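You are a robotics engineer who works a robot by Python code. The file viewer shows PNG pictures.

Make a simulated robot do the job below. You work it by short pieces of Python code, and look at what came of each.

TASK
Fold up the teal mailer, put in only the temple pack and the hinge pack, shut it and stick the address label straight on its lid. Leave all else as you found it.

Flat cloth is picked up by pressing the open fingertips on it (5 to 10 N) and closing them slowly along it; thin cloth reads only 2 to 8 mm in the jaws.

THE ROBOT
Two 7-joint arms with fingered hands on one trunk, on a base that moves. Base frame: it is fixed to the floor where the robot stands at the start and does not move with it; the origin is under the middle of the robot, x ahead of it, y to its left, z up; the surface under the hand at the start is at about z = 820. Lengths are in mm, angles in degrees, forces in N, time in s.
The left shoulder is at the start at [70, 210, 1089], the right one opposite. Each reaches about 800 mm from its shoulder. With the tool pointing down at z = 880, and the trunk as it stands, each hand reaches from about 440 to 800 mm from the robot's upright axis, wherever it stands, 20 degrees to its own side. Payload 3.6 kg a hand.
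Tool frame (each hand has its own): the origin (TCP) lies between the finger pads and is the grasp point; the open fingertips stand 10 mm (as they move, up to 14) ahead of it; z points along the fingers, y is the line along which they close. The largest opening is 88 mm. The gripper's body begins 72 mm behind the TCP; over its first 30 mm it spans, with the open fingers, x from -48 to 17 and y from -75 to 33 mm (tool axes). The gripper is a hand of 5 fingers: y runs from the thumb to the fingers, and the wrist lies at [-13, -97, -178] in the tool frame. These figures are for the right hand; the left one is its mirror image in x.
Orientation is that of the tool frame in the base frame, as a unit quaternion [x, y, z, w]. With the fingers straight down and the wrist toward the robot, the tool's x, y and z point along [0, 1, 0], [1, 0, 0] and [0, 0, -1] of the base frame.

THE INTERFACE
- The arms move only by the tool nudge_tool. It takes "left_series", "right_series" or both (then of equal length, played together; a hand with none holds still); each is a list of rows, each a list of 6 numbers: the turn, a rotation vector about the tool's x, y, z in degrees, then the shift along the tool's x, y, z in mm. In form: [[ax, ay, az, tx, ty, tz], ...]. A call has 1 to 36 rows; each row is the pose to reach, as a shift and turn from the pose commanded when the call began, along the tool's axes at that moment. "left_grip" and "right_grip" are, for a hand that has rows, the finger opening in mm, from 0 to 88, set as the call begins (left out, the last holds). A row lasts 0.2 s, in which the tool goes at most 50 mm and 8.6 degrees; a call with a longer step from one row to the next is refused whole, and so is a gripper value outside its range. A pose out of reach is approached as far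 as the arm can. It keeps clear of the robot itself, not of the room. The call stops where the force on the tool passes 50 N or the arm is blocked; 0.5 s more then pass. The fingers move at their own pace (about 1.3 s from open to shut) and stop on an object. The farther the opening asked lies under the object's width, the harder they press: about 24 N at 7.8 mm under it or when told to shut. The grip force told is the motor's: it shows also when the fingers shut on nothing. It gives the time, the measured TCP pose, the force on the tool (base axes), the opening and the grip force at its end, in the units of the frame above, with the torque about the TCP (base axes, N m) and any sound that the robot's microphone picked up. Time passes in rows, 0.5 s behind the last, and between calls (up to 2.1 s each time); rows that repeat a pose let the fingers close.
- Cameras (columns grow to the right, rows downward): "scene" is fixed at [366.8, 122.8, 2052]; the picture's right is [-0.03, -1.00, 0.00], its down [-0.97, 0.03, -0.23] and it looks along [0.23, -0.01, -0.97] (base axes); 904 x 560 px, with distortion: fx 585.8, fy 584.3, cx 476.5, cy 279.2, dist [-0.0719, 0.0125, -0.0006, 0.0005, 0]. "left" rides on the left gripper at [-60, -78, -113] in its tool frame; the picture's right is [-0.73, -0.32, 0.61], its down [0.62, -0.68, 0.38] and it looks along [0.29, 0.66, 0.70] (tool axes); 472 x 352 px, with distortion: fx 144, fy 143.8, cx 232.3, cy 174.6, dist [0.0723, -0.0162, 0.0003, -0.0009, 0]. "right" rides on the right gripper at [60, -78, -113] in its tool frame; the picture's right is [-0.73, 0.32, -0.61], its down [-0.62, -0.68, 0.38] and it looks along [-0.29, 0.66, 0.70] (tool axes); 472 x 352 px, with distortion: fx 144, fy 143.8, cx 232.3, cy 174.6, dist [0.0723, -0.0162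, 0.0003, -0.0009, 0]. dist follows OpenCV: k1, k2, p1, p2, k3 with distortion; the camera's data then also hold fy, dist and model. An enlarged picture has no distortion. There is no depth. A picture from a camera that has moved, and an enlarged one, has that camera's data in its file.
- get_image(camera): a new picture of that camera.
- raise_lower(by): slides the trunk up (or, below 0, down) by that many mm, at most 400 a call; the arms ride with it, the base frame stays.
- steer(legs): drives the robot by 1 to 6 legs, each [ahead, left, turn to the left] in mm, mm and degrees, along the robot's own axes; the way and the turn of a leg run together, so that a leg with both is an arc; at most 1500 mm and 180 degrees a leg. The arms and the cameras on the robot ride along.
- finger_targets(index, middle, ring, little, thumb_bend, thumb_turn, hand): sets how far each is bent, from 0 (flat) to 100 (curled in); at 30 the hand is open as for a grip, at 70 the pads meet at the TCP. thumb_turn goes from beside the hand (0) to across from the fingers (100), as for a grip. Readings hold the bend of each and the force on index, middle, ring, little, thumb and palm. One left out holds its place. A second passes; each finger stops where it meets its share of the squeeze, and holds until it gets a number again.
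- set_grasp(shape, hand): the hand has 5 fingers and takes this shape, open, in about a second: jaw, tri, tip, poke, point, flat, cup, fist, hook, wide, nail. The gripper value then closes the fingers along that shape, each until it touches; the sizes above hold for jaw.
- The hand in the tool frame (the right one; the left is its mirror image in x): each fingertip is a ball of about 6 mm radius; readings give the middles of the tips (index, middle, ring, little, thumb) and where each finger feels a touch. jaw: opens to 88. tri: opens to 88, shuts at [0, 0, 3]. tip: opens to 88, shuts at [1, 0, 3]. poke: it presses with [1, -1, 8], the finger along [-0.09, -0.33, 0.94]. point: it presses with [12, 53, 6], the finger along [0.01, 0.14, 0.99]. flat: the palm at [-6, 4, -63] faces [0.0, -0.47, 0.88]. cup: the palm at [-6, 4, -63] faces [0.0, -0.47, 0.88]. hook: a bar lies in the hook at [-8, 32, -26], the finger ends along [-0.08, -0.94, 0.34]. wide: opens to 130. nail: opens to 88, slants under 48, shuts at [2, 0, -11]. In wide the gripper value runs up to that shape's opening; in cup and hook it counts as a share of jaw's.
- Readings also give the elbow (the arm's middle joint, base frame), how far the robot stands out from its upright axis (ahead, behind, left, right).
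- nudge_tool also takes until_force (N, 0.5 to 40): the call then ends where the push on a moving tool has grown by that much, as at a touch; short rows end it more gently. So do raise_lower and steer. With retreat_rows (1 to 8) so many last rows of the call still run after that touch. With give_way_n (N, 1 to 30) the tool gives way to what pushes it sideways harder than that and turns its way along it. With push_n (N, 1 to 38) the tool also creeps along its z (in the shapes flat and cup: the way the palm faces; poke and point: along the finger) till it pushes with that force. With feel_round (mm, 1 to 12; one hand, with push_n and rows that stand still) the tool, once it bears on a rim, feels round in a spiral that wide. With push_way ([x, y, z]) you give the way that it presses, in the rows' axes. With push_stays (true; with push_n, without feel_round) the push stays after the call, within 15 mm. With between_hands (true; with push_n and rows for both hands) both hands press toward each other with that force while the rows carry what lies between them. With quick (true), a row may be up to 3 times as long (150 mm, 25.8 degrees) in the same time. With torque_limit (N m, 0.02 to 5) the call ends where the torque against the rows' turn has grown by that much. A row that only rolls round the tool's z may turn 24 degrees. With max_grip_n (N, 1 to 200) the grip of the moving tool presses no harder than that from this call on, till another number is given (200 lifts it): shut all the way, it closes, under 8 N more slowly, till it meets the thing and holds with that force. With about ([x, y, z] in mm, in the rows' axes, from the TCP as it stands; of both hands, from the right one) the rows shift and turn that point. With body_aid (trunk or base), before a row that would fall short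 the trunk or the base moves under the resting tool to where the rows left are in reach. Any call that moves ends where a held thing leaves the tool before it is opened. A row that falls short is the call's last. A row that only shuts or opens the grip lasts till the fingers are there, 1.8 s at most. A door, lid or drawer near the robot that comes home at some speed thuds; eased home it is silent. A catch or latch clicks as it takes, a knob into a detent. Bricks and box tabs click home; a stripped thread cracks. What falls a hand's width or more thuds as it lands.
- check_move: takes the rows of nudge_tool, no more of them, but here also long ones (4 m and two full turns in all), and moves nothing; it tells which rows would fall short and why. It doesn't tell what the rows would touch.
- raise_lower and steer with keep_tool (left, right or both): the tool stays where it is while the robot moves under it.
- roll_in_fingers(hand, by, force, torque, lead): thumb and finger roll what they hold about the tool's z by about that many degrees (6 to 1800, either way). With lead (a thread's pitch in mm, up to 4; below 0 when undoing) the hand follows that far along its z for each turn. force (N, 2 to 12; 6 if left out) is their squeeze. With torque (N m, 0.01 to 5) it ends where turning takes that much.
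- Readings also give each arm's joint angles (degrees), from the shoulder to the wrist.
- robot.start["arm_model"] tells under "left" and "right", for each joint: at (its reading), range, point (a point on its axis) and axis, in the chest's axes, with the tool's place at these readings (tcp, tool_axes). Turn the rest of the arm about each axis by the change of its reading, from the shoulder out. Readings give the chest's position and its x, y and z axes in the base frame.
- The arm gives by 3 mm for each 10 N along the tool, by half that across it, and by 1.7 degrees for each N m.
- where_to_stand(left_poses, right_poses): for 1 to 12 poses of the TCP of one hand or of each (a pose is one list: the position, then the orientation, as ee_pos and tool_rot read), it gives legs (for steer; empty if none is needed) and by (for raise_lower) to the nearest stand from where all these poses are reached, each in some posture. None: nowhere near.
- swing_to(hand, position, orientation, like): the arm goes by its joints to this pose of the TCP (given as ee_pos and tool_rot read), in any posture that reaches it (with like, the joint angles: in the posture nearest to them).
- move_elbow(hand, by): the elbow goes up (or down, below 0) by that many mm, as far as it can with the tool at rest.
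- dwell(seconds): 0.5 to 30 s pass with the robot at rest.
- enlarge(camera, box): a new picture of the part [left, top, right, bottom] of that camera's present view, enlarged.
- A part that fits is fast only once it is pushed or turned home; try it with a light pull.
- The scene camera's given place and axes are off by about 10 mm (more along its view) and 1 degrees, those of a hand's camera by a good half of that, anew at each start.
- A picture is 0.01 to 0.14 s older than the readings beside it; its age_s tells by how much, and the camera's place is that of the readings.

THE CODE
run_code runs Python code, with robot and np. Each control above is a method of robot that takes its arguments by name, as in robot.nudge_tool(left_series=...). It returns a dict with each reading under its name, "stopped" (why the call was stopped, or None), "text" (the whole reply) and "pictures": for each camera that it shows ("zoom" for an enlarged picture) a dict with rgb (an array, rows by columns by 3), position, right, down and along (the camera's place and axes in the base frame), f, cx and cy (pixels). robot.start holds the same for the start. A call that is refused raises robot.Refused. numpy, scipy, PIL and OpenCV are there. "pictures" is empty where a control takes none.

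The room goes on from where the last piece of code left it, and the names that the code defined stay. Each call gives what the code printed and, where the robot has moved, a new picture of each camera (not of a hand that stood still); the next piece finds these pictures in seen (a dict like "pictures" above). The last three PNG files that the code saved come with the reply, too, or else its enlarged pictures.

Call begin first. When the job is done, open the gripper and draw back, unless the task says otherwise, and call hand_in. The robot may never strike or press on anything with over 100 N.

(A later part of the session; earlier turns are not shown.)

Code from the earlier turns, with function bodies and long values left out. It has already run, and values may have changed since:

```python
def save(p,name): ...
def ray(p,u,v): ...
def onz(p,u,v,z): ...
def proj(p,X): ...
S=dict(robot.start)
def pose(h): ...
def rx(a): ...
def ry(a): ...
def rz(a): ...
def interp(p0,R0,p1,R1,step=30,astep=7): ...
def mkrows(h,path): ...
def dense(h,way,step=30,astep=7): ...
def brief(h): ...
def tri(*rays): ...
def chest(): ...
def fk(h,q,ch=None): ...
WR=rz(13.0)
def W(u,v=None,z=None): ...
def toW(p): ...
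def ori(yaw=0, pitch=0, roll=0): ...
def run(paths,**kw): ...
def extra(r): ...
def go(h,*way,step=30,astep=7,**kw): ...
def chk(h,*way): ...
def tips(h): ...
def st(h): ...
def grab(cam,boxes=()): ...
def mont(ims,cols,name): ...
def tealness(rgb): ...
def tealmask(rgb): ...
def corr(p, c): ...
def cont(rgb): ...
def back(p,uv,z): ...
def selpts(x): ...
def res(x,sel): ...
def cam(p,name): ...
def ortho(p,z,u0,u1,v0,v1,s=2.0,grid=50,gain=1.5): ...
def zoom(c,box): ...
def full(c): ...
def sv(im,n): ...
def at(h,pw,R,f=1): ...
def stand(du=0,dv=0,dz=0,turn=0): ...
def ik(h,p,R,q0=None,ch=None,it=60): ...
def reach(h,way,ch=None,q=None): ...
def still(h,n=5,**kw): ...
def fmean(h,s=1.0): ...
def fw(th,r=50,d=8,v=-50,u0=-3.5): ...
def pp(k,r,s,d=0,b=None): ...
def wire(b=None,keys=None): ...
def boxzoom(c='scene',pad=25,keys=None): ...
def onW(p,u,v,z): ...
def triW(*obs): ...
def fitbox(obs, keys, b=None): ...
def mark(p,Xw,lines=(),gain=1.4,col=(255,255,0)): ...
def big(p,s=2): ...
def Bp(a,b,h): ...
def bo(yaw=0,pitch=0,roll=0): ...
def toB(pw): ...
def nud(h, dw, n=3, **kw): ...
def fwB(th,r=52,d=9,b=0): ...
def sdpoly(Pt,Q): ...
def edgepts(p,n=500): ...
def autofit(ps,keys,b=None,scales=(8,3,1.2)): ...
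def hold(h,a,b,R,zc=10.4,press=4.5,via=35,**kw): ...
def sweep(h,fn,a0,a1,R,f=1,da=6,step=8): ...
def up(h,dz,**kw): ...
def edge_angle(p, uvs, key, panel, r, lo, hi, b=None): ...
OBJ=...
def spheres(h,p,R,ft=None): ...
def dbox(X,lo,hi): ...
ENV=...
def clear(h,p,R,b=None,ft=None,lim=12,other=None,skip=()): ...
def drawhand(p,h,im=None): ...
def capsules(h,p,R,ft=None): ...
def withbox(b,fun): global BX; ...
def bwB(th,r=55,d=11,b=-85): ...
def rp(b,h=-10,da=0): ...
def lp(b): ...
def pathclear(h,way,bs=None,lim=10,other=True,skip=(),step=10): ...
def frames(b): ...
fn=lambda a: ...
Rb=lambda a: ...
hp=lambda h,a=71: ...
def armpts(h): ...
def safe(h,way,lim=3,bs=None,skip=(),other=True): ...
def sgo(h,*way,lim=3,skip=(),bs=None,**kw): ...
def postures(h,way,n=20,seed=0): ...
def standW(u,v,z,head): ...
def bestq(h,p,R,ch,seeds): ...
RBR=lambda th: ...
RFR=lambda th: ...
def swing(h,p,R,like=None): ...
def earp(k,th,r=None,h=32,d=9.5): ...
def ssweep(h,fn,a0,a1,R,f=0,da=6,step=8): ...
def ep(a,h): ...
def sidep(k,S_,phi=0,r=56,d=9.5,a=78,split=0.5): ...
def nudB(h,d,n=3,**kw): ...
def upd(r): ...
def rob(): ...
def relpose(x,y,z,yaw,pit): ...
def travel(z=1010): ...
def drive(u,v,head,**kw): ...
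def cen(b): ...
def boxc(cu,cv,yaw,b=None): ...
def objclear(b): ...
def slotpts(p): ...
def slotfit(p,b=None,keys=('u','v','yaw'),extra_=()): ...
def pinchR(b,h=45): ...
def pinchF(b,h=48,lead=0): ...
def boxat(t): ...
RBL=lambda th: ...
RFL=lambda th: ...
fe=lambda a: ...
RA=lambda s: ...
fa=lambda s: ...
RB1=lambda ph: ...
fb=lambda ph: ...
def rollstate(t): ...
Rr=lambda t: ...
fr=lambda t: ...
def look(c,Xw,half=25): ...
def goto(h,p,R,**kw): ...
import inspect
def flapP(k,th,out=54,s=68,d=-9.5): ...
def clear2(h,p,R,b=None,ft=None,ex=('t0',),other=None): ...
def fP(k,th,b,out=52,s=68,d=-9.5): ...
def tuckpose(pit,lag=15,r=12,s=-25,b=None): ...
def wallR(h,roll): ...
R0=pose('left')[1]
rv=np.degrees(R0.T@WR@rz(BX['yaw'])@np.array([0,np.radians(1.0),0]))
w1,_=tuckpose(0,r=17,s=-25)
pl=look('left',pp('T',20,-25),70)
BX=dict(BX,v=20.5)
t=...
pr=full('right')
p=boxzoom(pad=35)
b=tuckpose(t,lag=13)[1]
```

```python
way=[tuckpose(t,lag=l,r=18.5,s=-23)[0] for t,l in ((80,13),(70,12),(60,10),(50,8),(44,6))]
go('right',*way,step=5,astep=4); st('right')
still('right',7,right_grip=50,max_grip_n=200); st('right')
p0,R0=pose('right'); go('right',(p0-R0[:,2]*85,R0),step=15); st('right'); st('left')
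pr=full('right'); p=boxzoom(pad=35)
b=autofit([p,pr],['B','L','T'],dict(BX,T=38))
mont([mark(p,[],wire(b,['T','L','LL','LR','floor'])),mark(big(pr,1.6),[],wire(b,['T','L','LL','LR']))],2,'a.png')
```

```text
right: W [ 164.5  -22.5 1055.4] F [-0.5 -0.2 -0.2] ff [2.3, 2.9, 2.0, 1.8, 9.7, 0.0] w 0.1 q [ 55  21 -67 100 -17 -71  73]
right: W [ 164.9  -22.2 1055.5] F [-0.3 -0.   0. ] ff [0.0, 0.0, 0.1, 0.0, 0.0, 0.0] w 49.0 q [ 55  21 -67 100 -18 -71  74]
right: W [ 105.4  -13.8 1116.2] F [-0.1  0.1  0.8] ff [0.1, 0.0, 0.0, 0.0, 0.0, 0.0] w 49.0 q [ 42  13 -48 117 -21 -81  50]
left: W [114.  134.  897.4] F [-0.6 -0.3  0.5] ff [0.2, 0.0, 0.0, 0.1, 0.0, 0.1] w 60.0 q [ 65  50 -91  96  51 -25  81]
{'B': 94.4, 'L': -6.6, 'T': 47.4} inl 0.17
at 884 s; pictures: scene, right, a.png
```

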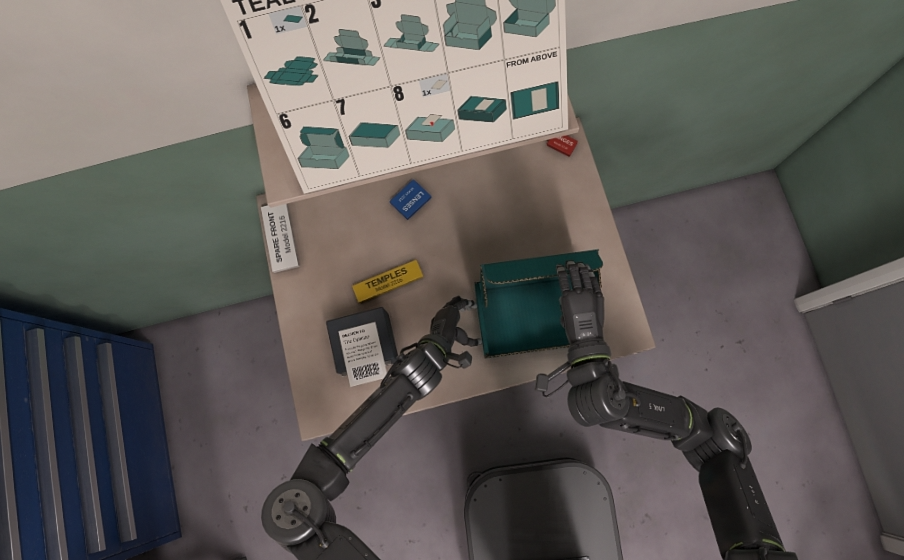

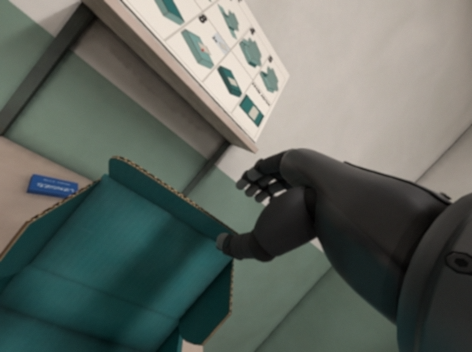

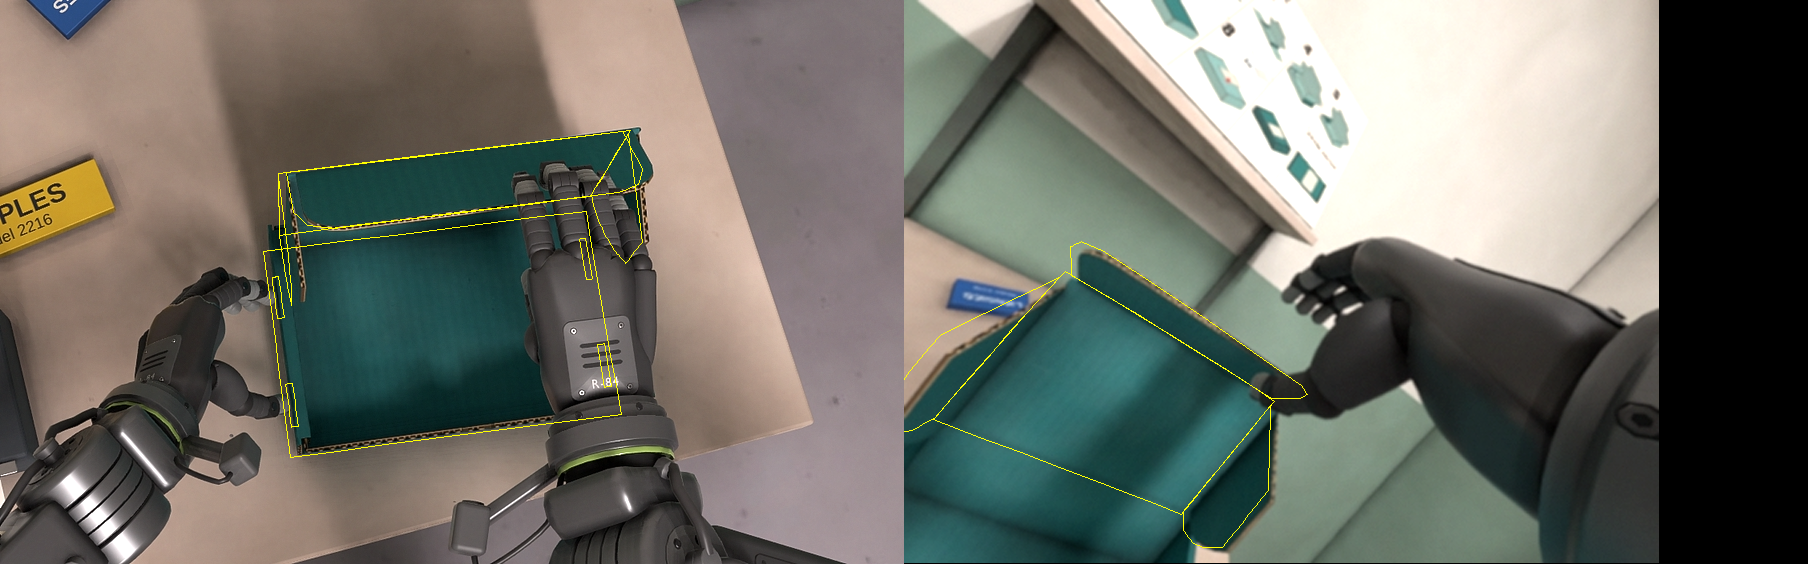

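```python
BX=dict(BX,v=15.5,u=35,T=43,B=91,L=-1)
nudB('left',[0,8,4],2); up('left',30)
sgo('left',(W(Bp(20,210,190)),bo(-15,3,-10)),step=20)
sgo('right',(W(Bp(20,-90,300)),bo(15,25)),(W(Bp(0,-230,230)),bo(20,5)),step=25)
upd(robot.set_grasp(shape='tri',hand='right')); upd(robot.dwell(seconds=1.0)); print(S['right_fingertips'])
print({k:v for k,v in S.items() if 'stands' in k}); st('left'); st('right')
p=full('scene'); print([onW(p,*q,0).round() for q in ((620,206),(772,171),(150,327),(255,302))])
pz=boxzoom(pad=35); pr=look('right',Bp(90,0,130),120); pl=look('left',Bp(90,0,130),120)
b=autofit([pz,pr,pl],['u','v','yaw','B','L','T'],BX)
mont([mark(pz,[],wire(b)),mark(big(pr,1.6),[],wire(b)),mark(big(pl,1.6),[],wire(b))],2,'a.png')
```

```text
NOT SAFE right {} right hand would fall short: row 1, 2 (row 1: the arm would meet the robot's body; short by 46.0 mm and 12.0 degrees; another posture of the arm reaches the last pose; with body_aid the robot looks for a place from which the rows are in reach)
Traceback (most recent call last):
  File "code119", line 4, in <module>
    sgo('right',(W(Bp(20,-90,300)),bo(15,25)),(W(Bp(0,-230,230)),bo(20,5)),step=25)
    ~~~^^^^^^^^^^^^^^^^^^^^^^^^^^^^^^^^^^^^^^^^^^^^^^^^^^^^^^^^^^^^^^^^^^^^^^^^^^^^
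  File "code53", line 10, in sgo
    safe(h,way,lim,bs,skip); return go(h,*way,**kw)
    ~~~~^^^^^^^^^^^^^^^^^^^
  File "code53", line 8, in safe
    print('NOT SAFE',h,pc,c); raise RuntimeError('unsafe')
                              ^^^^^^^^^^^^^^^^^^^^^^^^^^^^
RuntimeError: unsafe
at 888 s; pictures: scene, left
```

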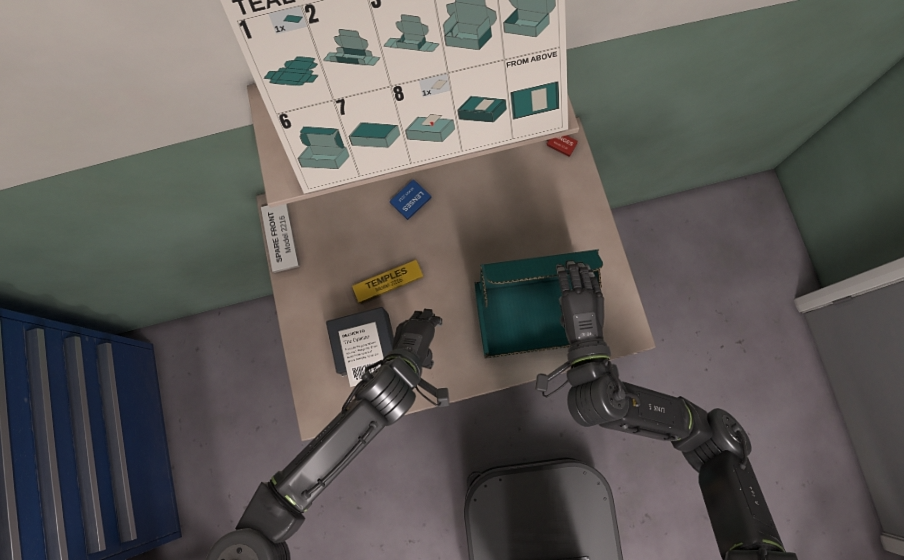

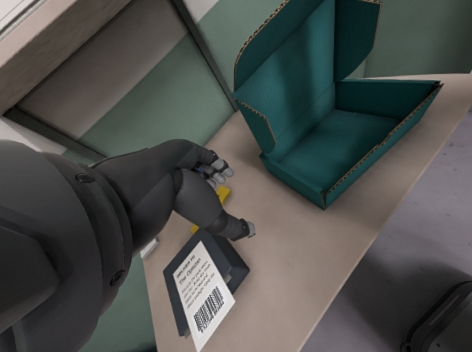

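```python
print(toB(toW(pose('right')[0])))
cands=[[(W(Bp(85,-30,335)),bo(10,30)),(W(Bp(100,-200,330)),bo(25,10)),(W(Bp(60,-260,240)),bo(30,5))],
[(W(Bp(75,-30,320)),bo(25,35)),(W(Bp(75,-200,320)),bo(40,20)),(W(Bp(60,-260,240)),bo(40,5))]]
for w in cands: print(pathclear('right',w),chk('right',*w))
```

```text
[ 73.9 -19.6 294.2]
{} right hand would fall short: row 1, 2, 3 (row 1: the arm would meet the robot's body; short by 13.0 mm and 5.0 degrees; another posture of the arm reaches the last pose; with body_aid the robot looks for a place from which the rows are in reach)
{} every row is in reach
at 888 s; pictures: scene
```

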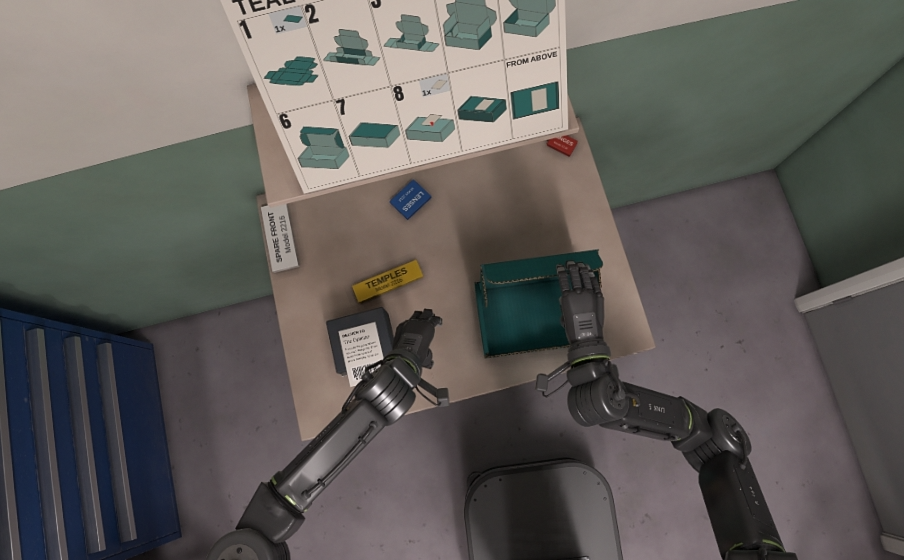

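```python
sgo('right',*cands[1],step=25)
upd(robot.set_grasp(shape='tri',hand='right')); upd(robot.dwell(seconds=1.0)); print(S['right_fingertips'])
print({k:v for k,v in S.items() if 'stands' in k}); st('left'); st('right')
p=full('scene'); print([onW(p,*q,0).round() for q in ((620,206),(772,171),(150,327),(255,302))])
pz=boxzoom(pad=35); pr=look('right',Bp(90,0,130),120); pl=look('left',Bp(90,0,130),120)
b=autofit([pz,pr,pl],['u','v','yaw','B','L','T'],BX)
mont([mark(pz,[],wire(b)),mark(big(pr,1.6),[],wire(b)),mark(big(pl,1.6),[],wire(b))],2,'a.png')
```

```text
[[7.8, 48.9, 1.9], [-7.7, 50.3, 3.2], [-20.8, -5.9, -46.3], [-30.7, -7.2, -51.8], [-0.4, -50.5, 1.3]]
{'stands out': [628.0, 267.0, 544.0, 528.0]}
left: W [  81.9  218.7 1009.8] F [0.6 0.6 0. ] ff [0.0, 0.0, 0.0, 0.0, 0.0, 0.0] w 60.0 q [ 87  65 -96 115  64 -46  48]
right: W [  61.3 -251.8 1061.8] F [-0.6 -1.1  0.4] ff [0.1, 0.1, 0.0, 0.1, 0.0, 0.0] w 81.8 q [ 54  55 -38  96  80 -70 -12]
[array([ 543., -537.,    0.]), array([  529., -1159.,     0.]), array([ 542., 1254.,    0.]), array([534., 857.,   0.])]
{'u': 40.5, 'v': 14.0, 'yaw': -7.3, 'B': 94.1, 'L': -3.3, 'T': 46.9} inl 0.58
at 895 s; pictures: scene, right, a.png
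```

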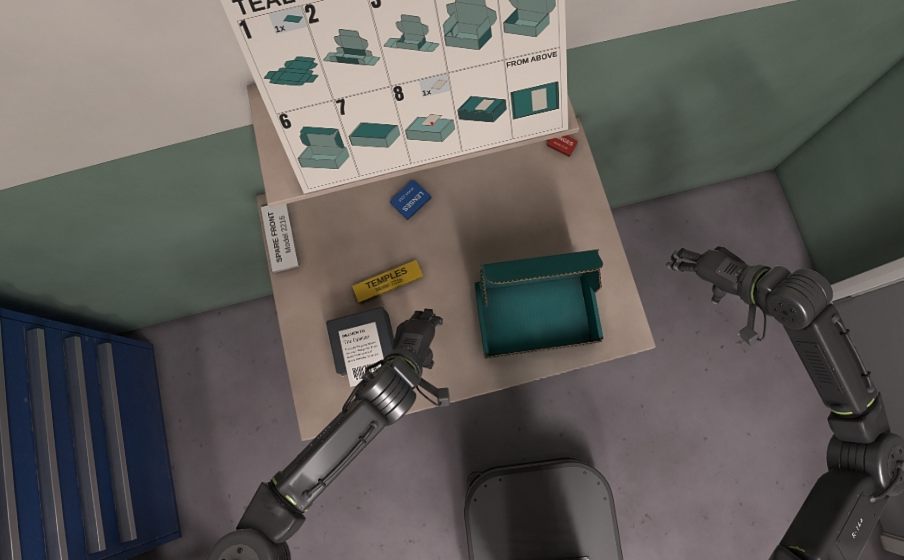

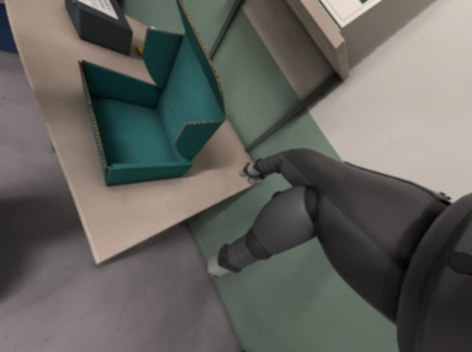

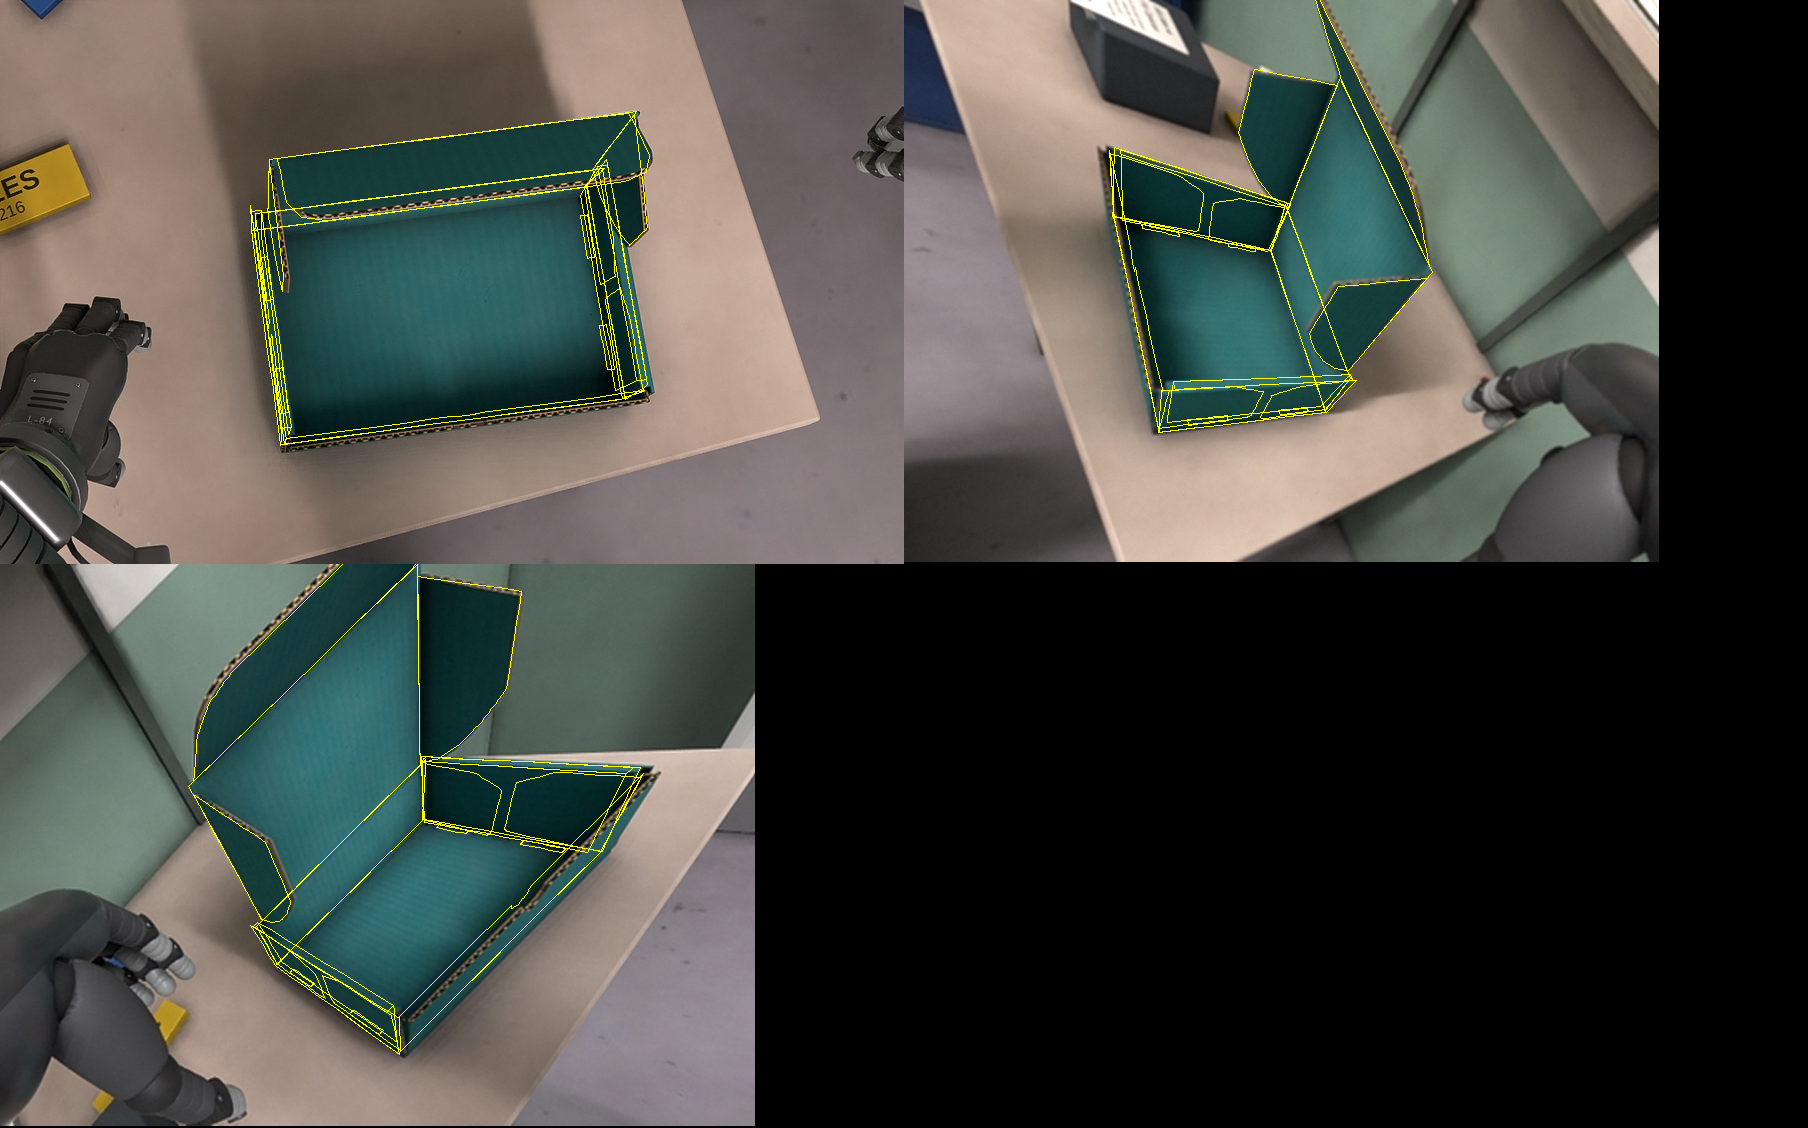

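```python
BX=dict(b,u=37,v=14.3,B=91.3,L=-0.8,F=86,T=46)
ENV['wall']=((537,-1000,0),(600,1000,2000))
TRI=[[7.8,41,2],[-7.7,42,3],[-20.8,-5.9,-46.3],[-30.7,-7.2,-51.8],[-0.4,-42,1.5]]
wg=(W(482.5,-170.5,829),ori(46,0)); print(clear('right',*wg,ft=TRI,lim=25))
for s_ in ((-335,-100,1150,0),(-335,-200,1120,10),(-330,-300,1120,20),(-300,-400,1150,30),(-260,-470,1180,35),(-260,-470,1120,35),(-220,-520,1180,40)):
    ch=standW(*s_); q,e,a,m,pts=ik('right',*wg,[60,30,-90,60,60,-30,20],ch,80); print(s_,round(e),round(a),m.min().round(),q.round(),toW(pts[3]).round())
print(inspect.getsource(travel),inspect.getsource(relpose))
pt=look('scene',[267,293,830],36); sv(mark(pt,[[*q,832] for q in OBJ['temple']]),'a.png')
```

```text
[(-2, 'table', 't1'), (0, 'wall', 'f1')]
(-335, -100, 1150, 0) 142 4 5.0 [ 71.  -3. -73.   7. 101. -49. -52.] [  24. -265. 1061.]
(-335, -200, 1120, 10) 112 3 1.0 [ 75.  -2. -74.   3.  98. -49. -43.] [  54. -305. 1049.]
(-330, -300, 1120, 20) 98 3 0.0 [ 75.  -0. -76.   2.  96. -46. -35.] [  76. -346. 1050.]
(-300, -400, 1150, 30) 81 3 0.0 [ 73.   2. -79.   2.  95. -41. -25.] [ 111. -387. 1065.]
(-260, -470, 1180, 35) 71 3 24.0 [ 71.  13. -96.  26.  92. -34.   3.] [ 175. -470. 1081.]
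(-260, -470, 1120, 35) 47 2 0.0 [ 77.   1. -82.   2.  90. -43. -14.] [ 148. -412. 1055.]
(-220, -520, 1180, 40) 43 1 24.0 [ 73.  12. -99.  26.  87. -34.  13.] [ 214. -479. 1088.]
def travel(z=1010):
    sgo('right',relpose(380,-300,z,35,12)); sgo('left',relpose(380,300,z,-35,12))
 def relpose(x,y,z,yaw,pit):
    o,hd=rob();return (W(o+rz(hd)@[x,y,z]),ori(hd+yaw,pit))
at 895 s; pictures: a.png
```

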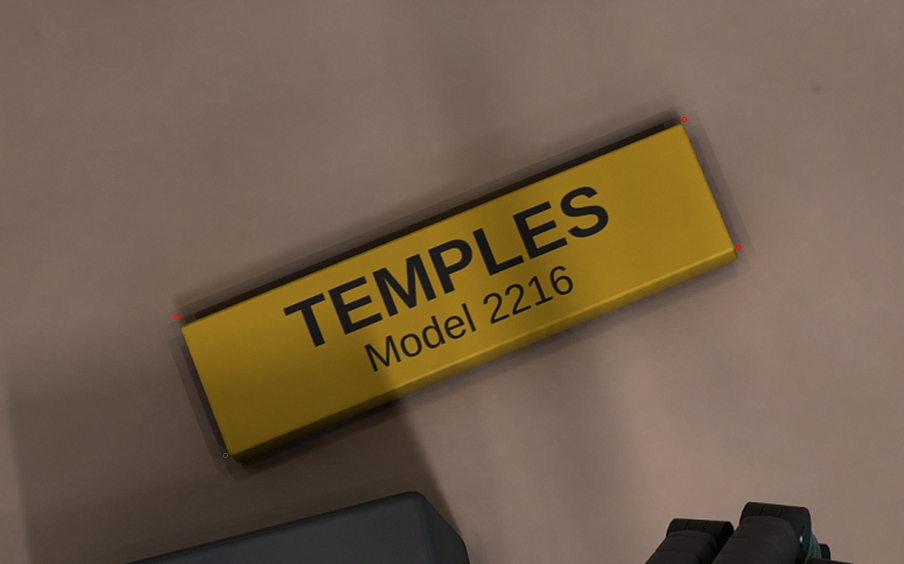

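```python
tc=np.array([onW(pt,*q,831) for q in ((181,328),(684,124),(736,250),(232,455))]); print(tc.round(1))
tcen=tc.mean(0); d=(tc[0]-tc[1]+tc[3]-tc[2])/2; tyaw=np.degrees(np.arctan2(d[1],d[0]))-90; print(tcen,tyaw,np.linalg.norm(d),np.linalg.norm((tc[0]-tc[3]+tc[1]-tc[2])/2))
for off in (0,-15,-30):
    g=tcen+rz(tyaw)@[0,off,0]; g[2]=830.5; wg=(W(g),ori(tyaw,0))
    print(off,clear('left',*wg,lim=30),[reach('left',[wg],standW(*s_)) for s_ in ((-468,88,1205,-7.8),(-410,80,1205,-7.8),(-410,80,1150,-7.8))])
for a_,b_ in ((54,-20),(75,-22)):
    wp=(W(Bp(a_,b_,11)),bo(0,0)); print(clear('left',*wp,lim=20),reach('left',[wp,(W(Bp(a_-10,b_,110)),bo(0,0))],standW(-410,80,1205,-7.8)),reach('left',[wp,(W(Bp(a_-10,b_,110)),bo(0,0))]))
```

```text
[[275.  370.5 831. ]
 [296.1 220.5 831. ]
 [256.7 215.  831. ]
 [235.9 364.5 831. ]]
[265.9 292.6 831. ] 7.964021502979676 151.2315843658392 39.696204646069226
0 [(-1, 'table', 'tht'), (19, 'disp', 'thb'), (22, 'label', 'cuff')] ['ok j6:38', 'ok j6:32', 'ok j6:27']
-15 [(-1, 'table', 'tht'), (28, 'disp', 'palm'), (30, 'label', 'cuff')] ['ok j6:38', 'ok j6:31', 'ok j6:26']
-30 [(-1, 'table', 'tht')] ['ok j6:37', 'ok j6:30', 'ok j6:25']
[(0, 'floor', 'tht'), (2, 'table', 'tht'), (9, 'F', 'tht')] ok j6:8, ok j6:10 ok j6:15, ok j6:11
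[(0, 'floor', 'tht'), (2, 'table', 'tht'), (10, 'B', 'f1')] ok j6:10, ok j6:10 ok j6:18, ok j6:12
at 895 s; pictures: none, as the robot has not moved
```

```python
OBJ['temple']=[tuple(q[:2]) for q in tc]
g=tcen+rz(tyaw)@[0,-10,0]; Rg=ori(tyaw,0)
w=[(W(200,255,990),ori(-5,0)),(W(g[0],g[1],940),Rg),(W(g[0],g[1],870),Rg)]
print(pathclear('left',w,lim=20))
sgo('left',*w,left_grip=62,step=25); st('left')
pl=look('left',tcen,90); p=look('scene',tcen,45)
mont([mark(big(pl,1.6),tips('left'),[np.vstack([tc,tc[:1]])]),mark(p,tips('left'))],2,'a.png')
```

```text
{}
left off by 5.9 mm 0.4 deg; left joints allow a turn about the tool's z of: [20.0, -40.0]
left: W [268.5 286.4 874.4] F [0.  0.  1.1] ff [0.1, 0.0, 0.0, 0.1, 0.1, 0.0] w 62.4 q [ 75  32 -98  51  58 -42  54]
at 899 s; pictures: scene, left, a.png
```

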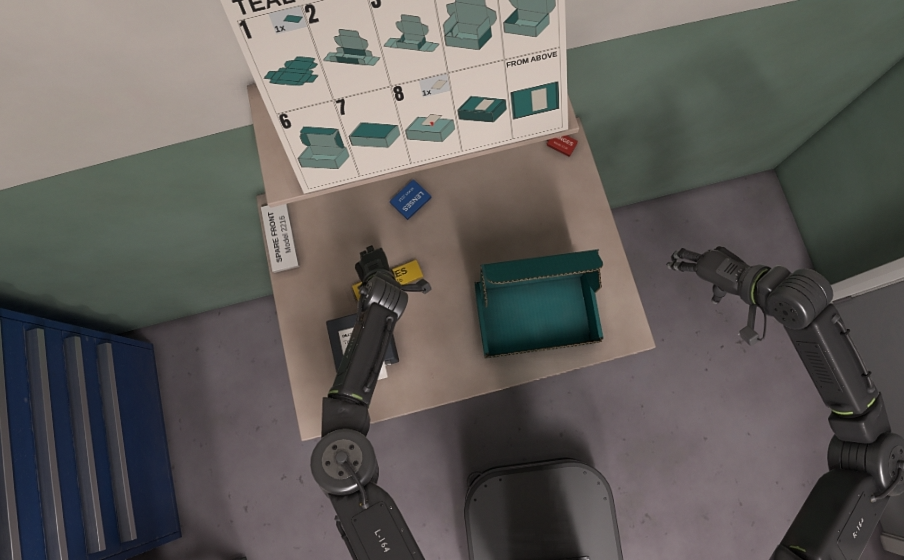

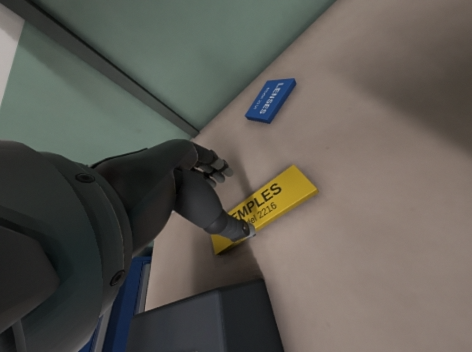

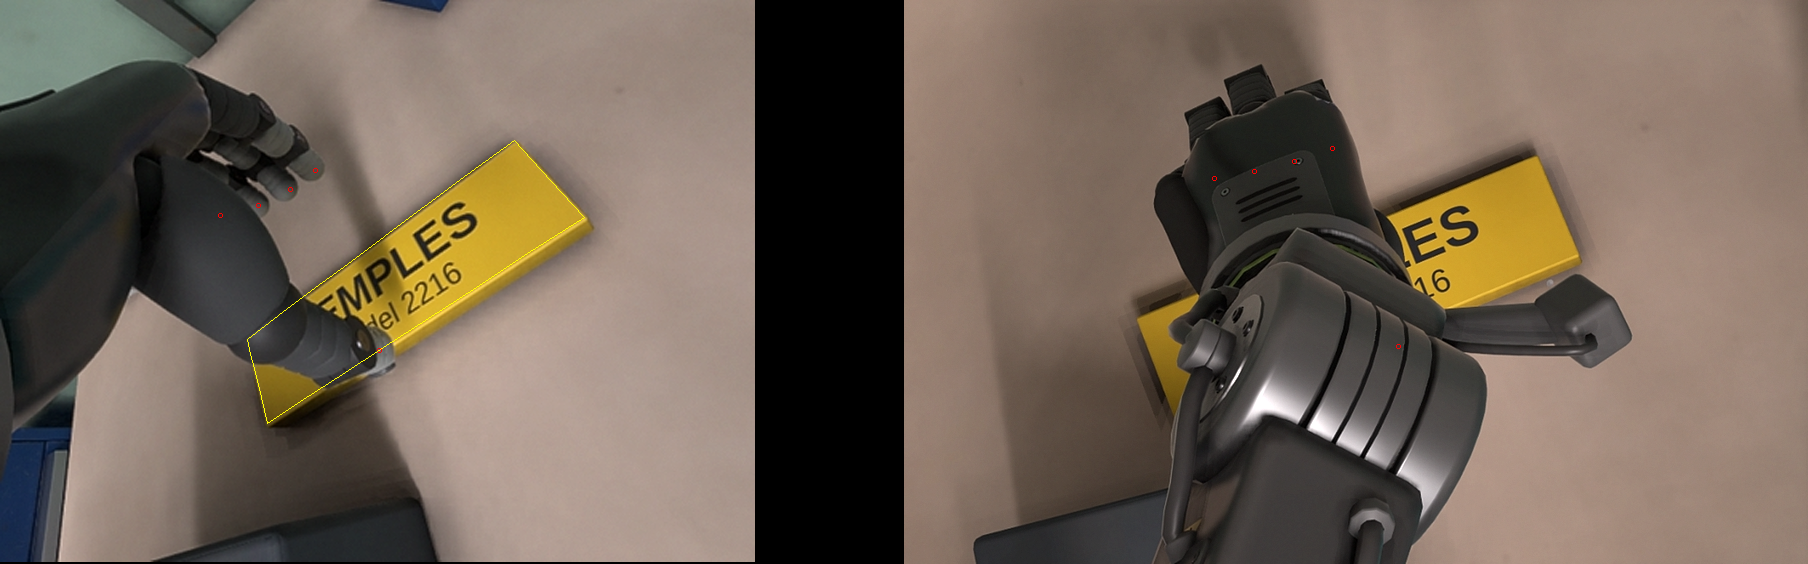

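```python
g=tcen+rz(tyaw)@[0,-5,0]; Rg=ori(tyaw,1.0)
goto('left',W(g[0],g[1],838),Rg,step=10)
r=nud('left',[0,0,-12],6,until_force=2.5); print(r['stopped']); st('left'); print(tips('left').round(1))
nud('left',[0,0,0.8],1)
still('left',8,left_grip=30,max_grip_n=12); st('left'); print(tips('left').round(1))
pg,Rg_=pose('left'); TEMP_REL=(W(tc)-pg)@Rg_
up('left',30); st('left')
pl=look('left',tips('left')[4],100); pg,Rg_=pose('left'); X=toW(TEMP_REL@Rg_.T+pg)
sv(mark(big(pl,1.6),tips('left'),[np.vstack([X,X[:1]])]),'a.png')
```

```text
stopped in row 6 (left hand): the force on the tool changed by as much as was asked; the commanded pose now lies on the row's line, as far along as the tool got
left: W [267.2 287.5 830.1] F [ 0.  -0.3  0. ] ff [0.0, 0.0, 0.0, 0.0, 0.5, 0.0] w 62.0 q [ 70  28 -97  43  57 -36  53]
[[304.5 287.9 826.4]
 [303.  301.2 827.1]
 [301.6 315.  831.7]
 [299.9 327.3 841.3]
 [229.5 282.  826.9]]
left: W [267.  287.3 830.7] F [-0.5 -0.5  0.4] ff [5.7, 3.4, 2.1, 0.0, 11.2, 0.0] w 35.4 q [ 70  28 -97  43  57 -36  53]
[[291.7 285.7 829. ]
 [289.1 299.8 828. ]
 [288.  313.1 830.9]
 [281.7 325.6 840.9]
 [244.8 284.5 828. ]]
left: W [266.4 285.  860.7] F [0.1 0.2 0.6] ff [5.5, 3.8, 2.5, 0.0, 11.7, 0.0] w 34.8 q [ 73  32 -96  50  55 -41  55]
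at 907 s; pictures: scene, left, a.png
```

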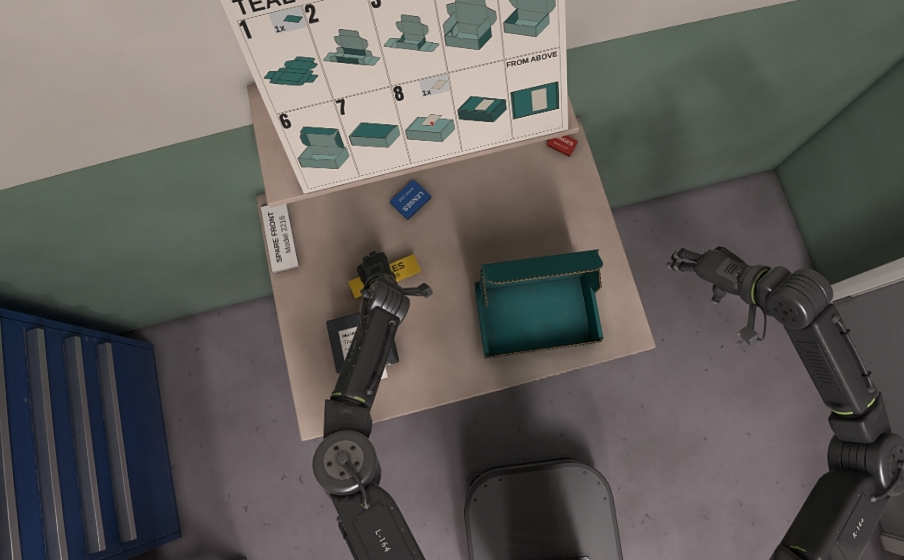

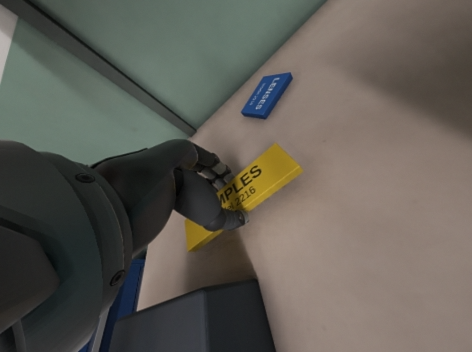

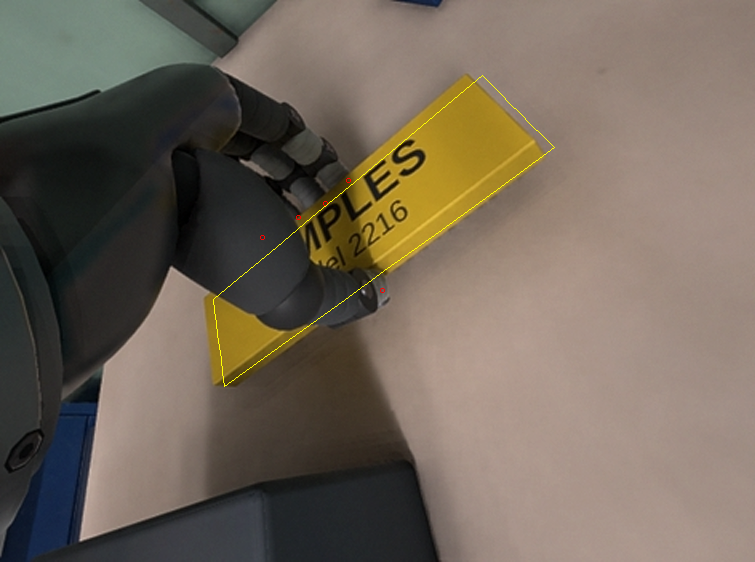

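```python
up('left',100)
w=[(W(Bp(90,275,145)),bo(5,1)),(W(Bp(15,240,140)),bo(-5,1)),(W(Bp(15,60,135)),bo(-10,1)),(W(Bp(30,-25,125)),bo(0,1)),(W(Bp(58,-28,100)),bo(0,1))]
print(pathclear('left',w,lim=20),reach('left',w))
sgo('left',*w,step=18); st('left')
pg,Rg_=pose('left'); X=toW(TEMP_REL@Rg_.T+pg)+[0,0,2.5]; print(toB(X).round(1))
p=boxzoom(pad=20); pr=look('right',Bp(60,-20,70),80); pl=full('left')
L_=[np.vstack([X,X[:1]])]+wire(BX,['floor','F','TL','TR'])
mont([mark(p,[],L_),mark(big(pr,1.6),[],L_),mark(big(pl,1.6),[],L_)],2,'a.png')
```

```text
{'LL': (10, 'f1', '34/52')} ok j6:23, ok j6:22, ok j6:13, ok j6:11, ok j6:13
left: W [ 90.2 -20.1 921.1] F [ 1.   0.4 -0.2] ff [5.8, 4.0, 1.7, 0.0, 11.5, 0.0] w 35.4 q [  86   11 -109   87   46  -67   93]
[[ 76.   54.1 102.5]
 [ 77.3 -97.4 101.2]
 [ 37.5 -97.7 101.4]
 [ 36.4  53.2 102.7]]
at 916 s; pictures: scene, left, a.png
```

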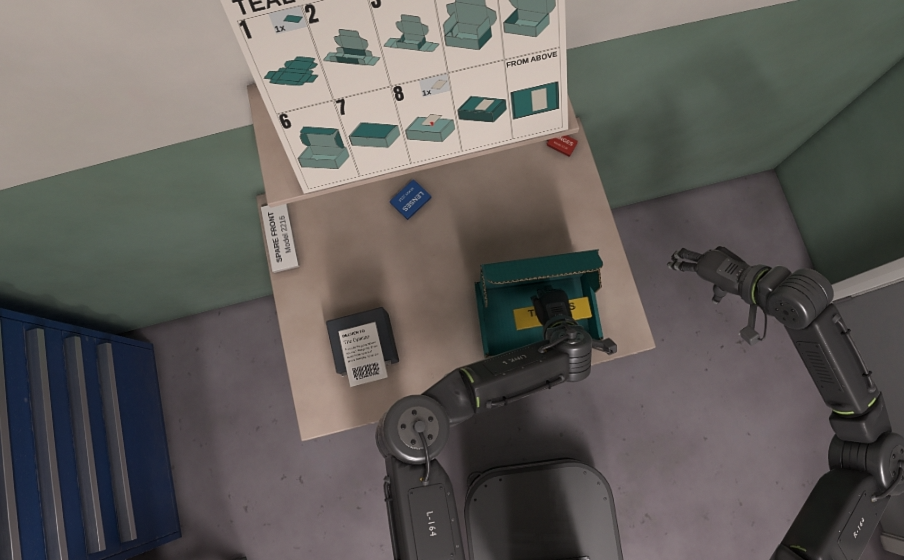

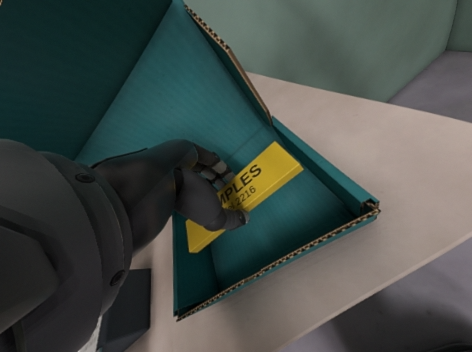

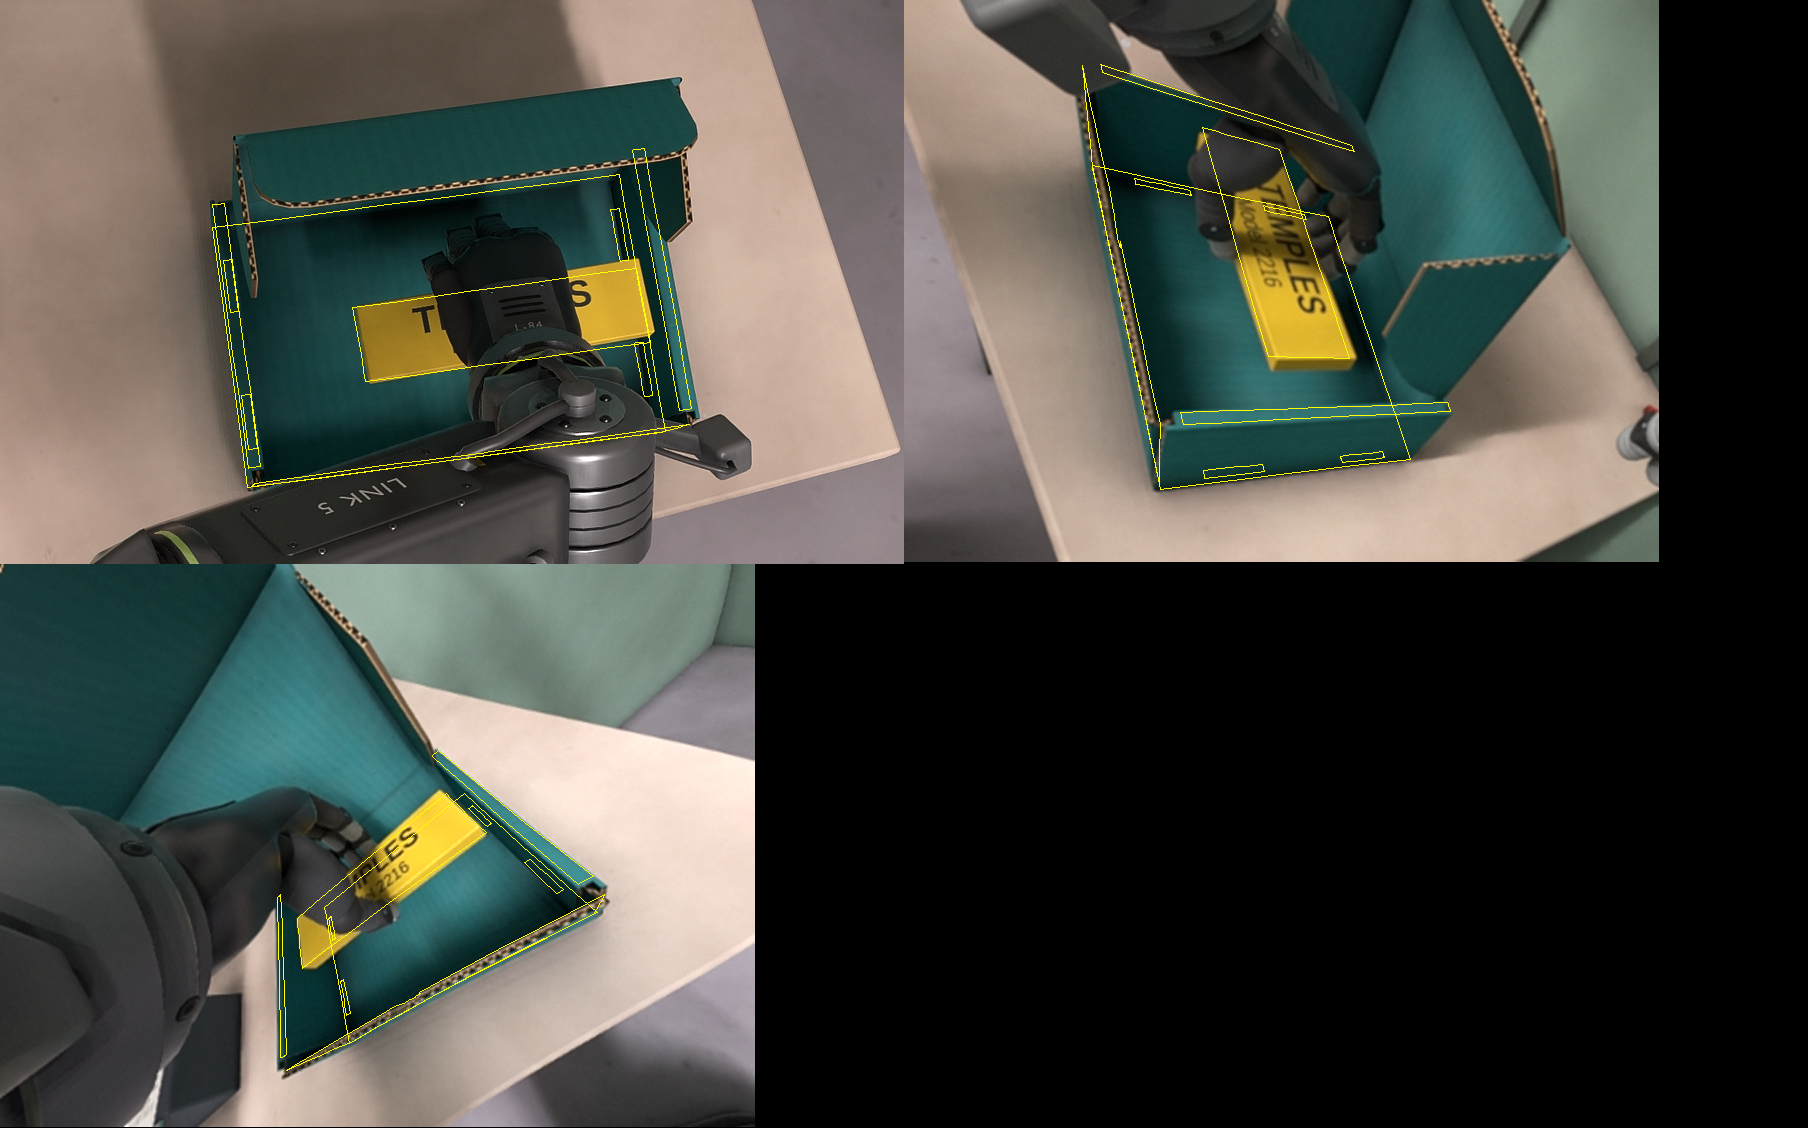

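```python
Rp=bo(-0.8,1)
sgo('left',(W(Bp(58,-26,60)),Rp),(W(Bp(58,-26,18)),Rp),step=10)
r=nud('left',[0,0,-14],7,until_force=2.5); print(r['stopped']); st('left')
nud('left',[0,0,0.7],1)
still('left',6,left_grip=52); st('left')
up('left',40); up('left',65)
sgo('left',(W(Bp(15,40,140)),bo(-15,1)),(W(Bp(0,220,190)),bo(-25,5)),step=25)
p=boxzoom(pad=20); sv(mark(p,[],wire(BX,['floor','F','TL','TR'])),'a.png')
```

```text
stopped in row 6 (left hand): the force on the tool changed by as much as was asked; the commanded pose now lies on the row's line, as far along as the tool got
left: W [ 91.2 -18.2 833.7] F [-0.8 -0.   0.3] ff [5.5, 4.0, 1.7, 0.1, 11.5, 0.1] w 35.2 q [  76    8 -112   77   37  -60   95]
left: W [ 92.9 -21.  834.3] F [-0.5 -0.1  0.2] ff [0.0, 0.1, 0.0, 0.1, 0.1, 0.0] w 52.3 q [  76    8 -112   77   37  -60   95]
left off by 5.5 mm 0.7 deg; left joints allow a turn about the tool's z of: [120.0, -130.0]
at 930 s; pictures: scene, left, a.png
```

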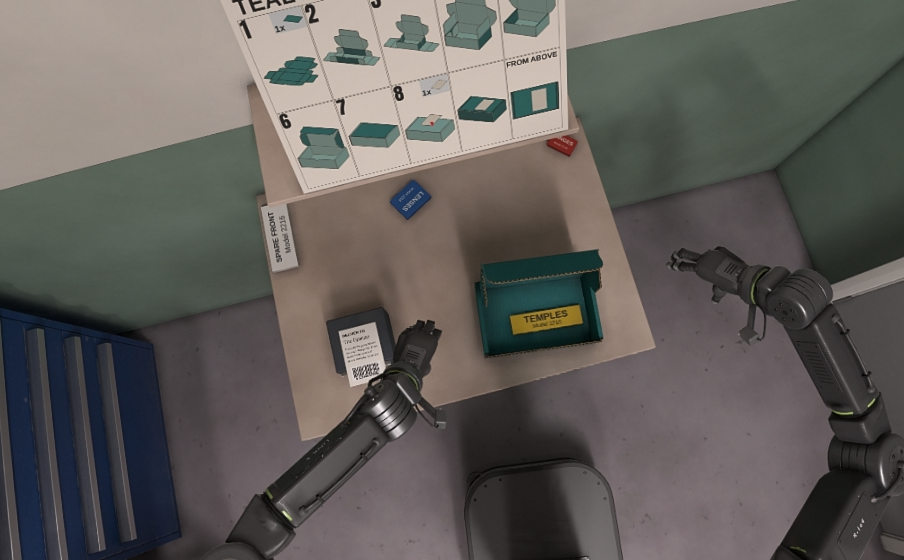

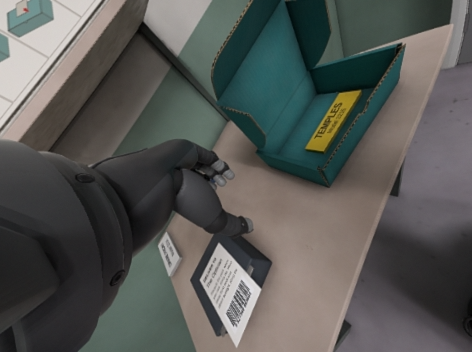

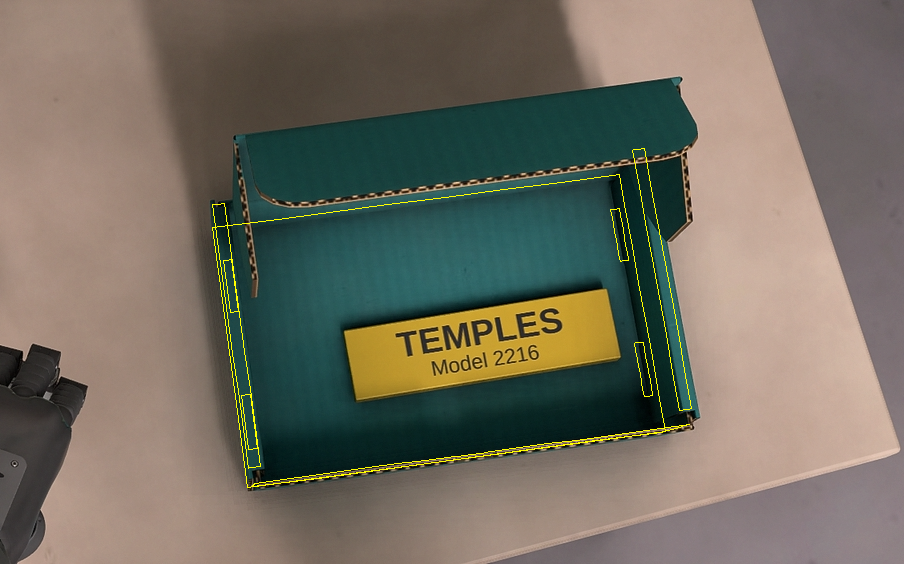

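```python
upd(robot.set_grasp(shape='point',hand='right')); 
sgo('left',relpose(400,330,1040,-30,10)); 
sgo('right',relpose(430,-330,1060,30,10))
Rd=ori(28,20); PT=[12,52,-0.6]
wd=[at('right',[482.5,-170.5,837],Rd,PT),at('right',[350,-165,837],Rd,PT),(W(350,-165,830),ori(46,0))]
for s_ in ((-350,-80,1200,15),(-350,-80,1150,15),(-350,-140,1200,15),(-350,-140,1150,20),(-380,-140,1150,20)):
    print(s_,reach('right',wd,standW(*s_)))
print([clear('right',*w,lim=30) for w in wd[:2]]); st('left'); st('right'); print(S['right_fingertips'])
```

```text
(-350, -80, 1200, 15) ok j4:9, ok j6:49, ok j6:31
(-350, -80, 1150, 15) ok j4:38, ok j6:45, ok j6:28
(-350, -140, 1200, 15) ok j4:9, ok j6:45, ok j6:31
(-350, -140, 1150, 20) ok j4:47, ok j6:41, ok j6:28
(-380, -140, 1150, 20) ok j4:24, ok j6:43, ok j6:28
[[(6, 'table', 't0')], [(6, 'table', 't0')]]
left: W [ -27.5  359.5 1037.6] F [-1.2 -0.1  0.5] ff [0.1, 0.0, 0.0, 0.1, 0.1, 0.0] w 52.3 q [ 110  105 -114  132   86  -43   -4]
right: W [ -84.9 -297.1 1059.3] F [-0.4  0.5 -0.2] ff [0.0, 0.1, 0.0, 0.0, 0.0, 0.1] w 0.0 q [ 27 103 -36 126  96 -29  -3]
[[11.1, 48.8, 1.7], [-8.1, -6.0, -47.7], [-21.5, -9.4, -53.1], [-31.1, -7.9, -55.9], [15.7, 25.5, -22.9]]
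at 935 s; pictures: scene, right, left
```

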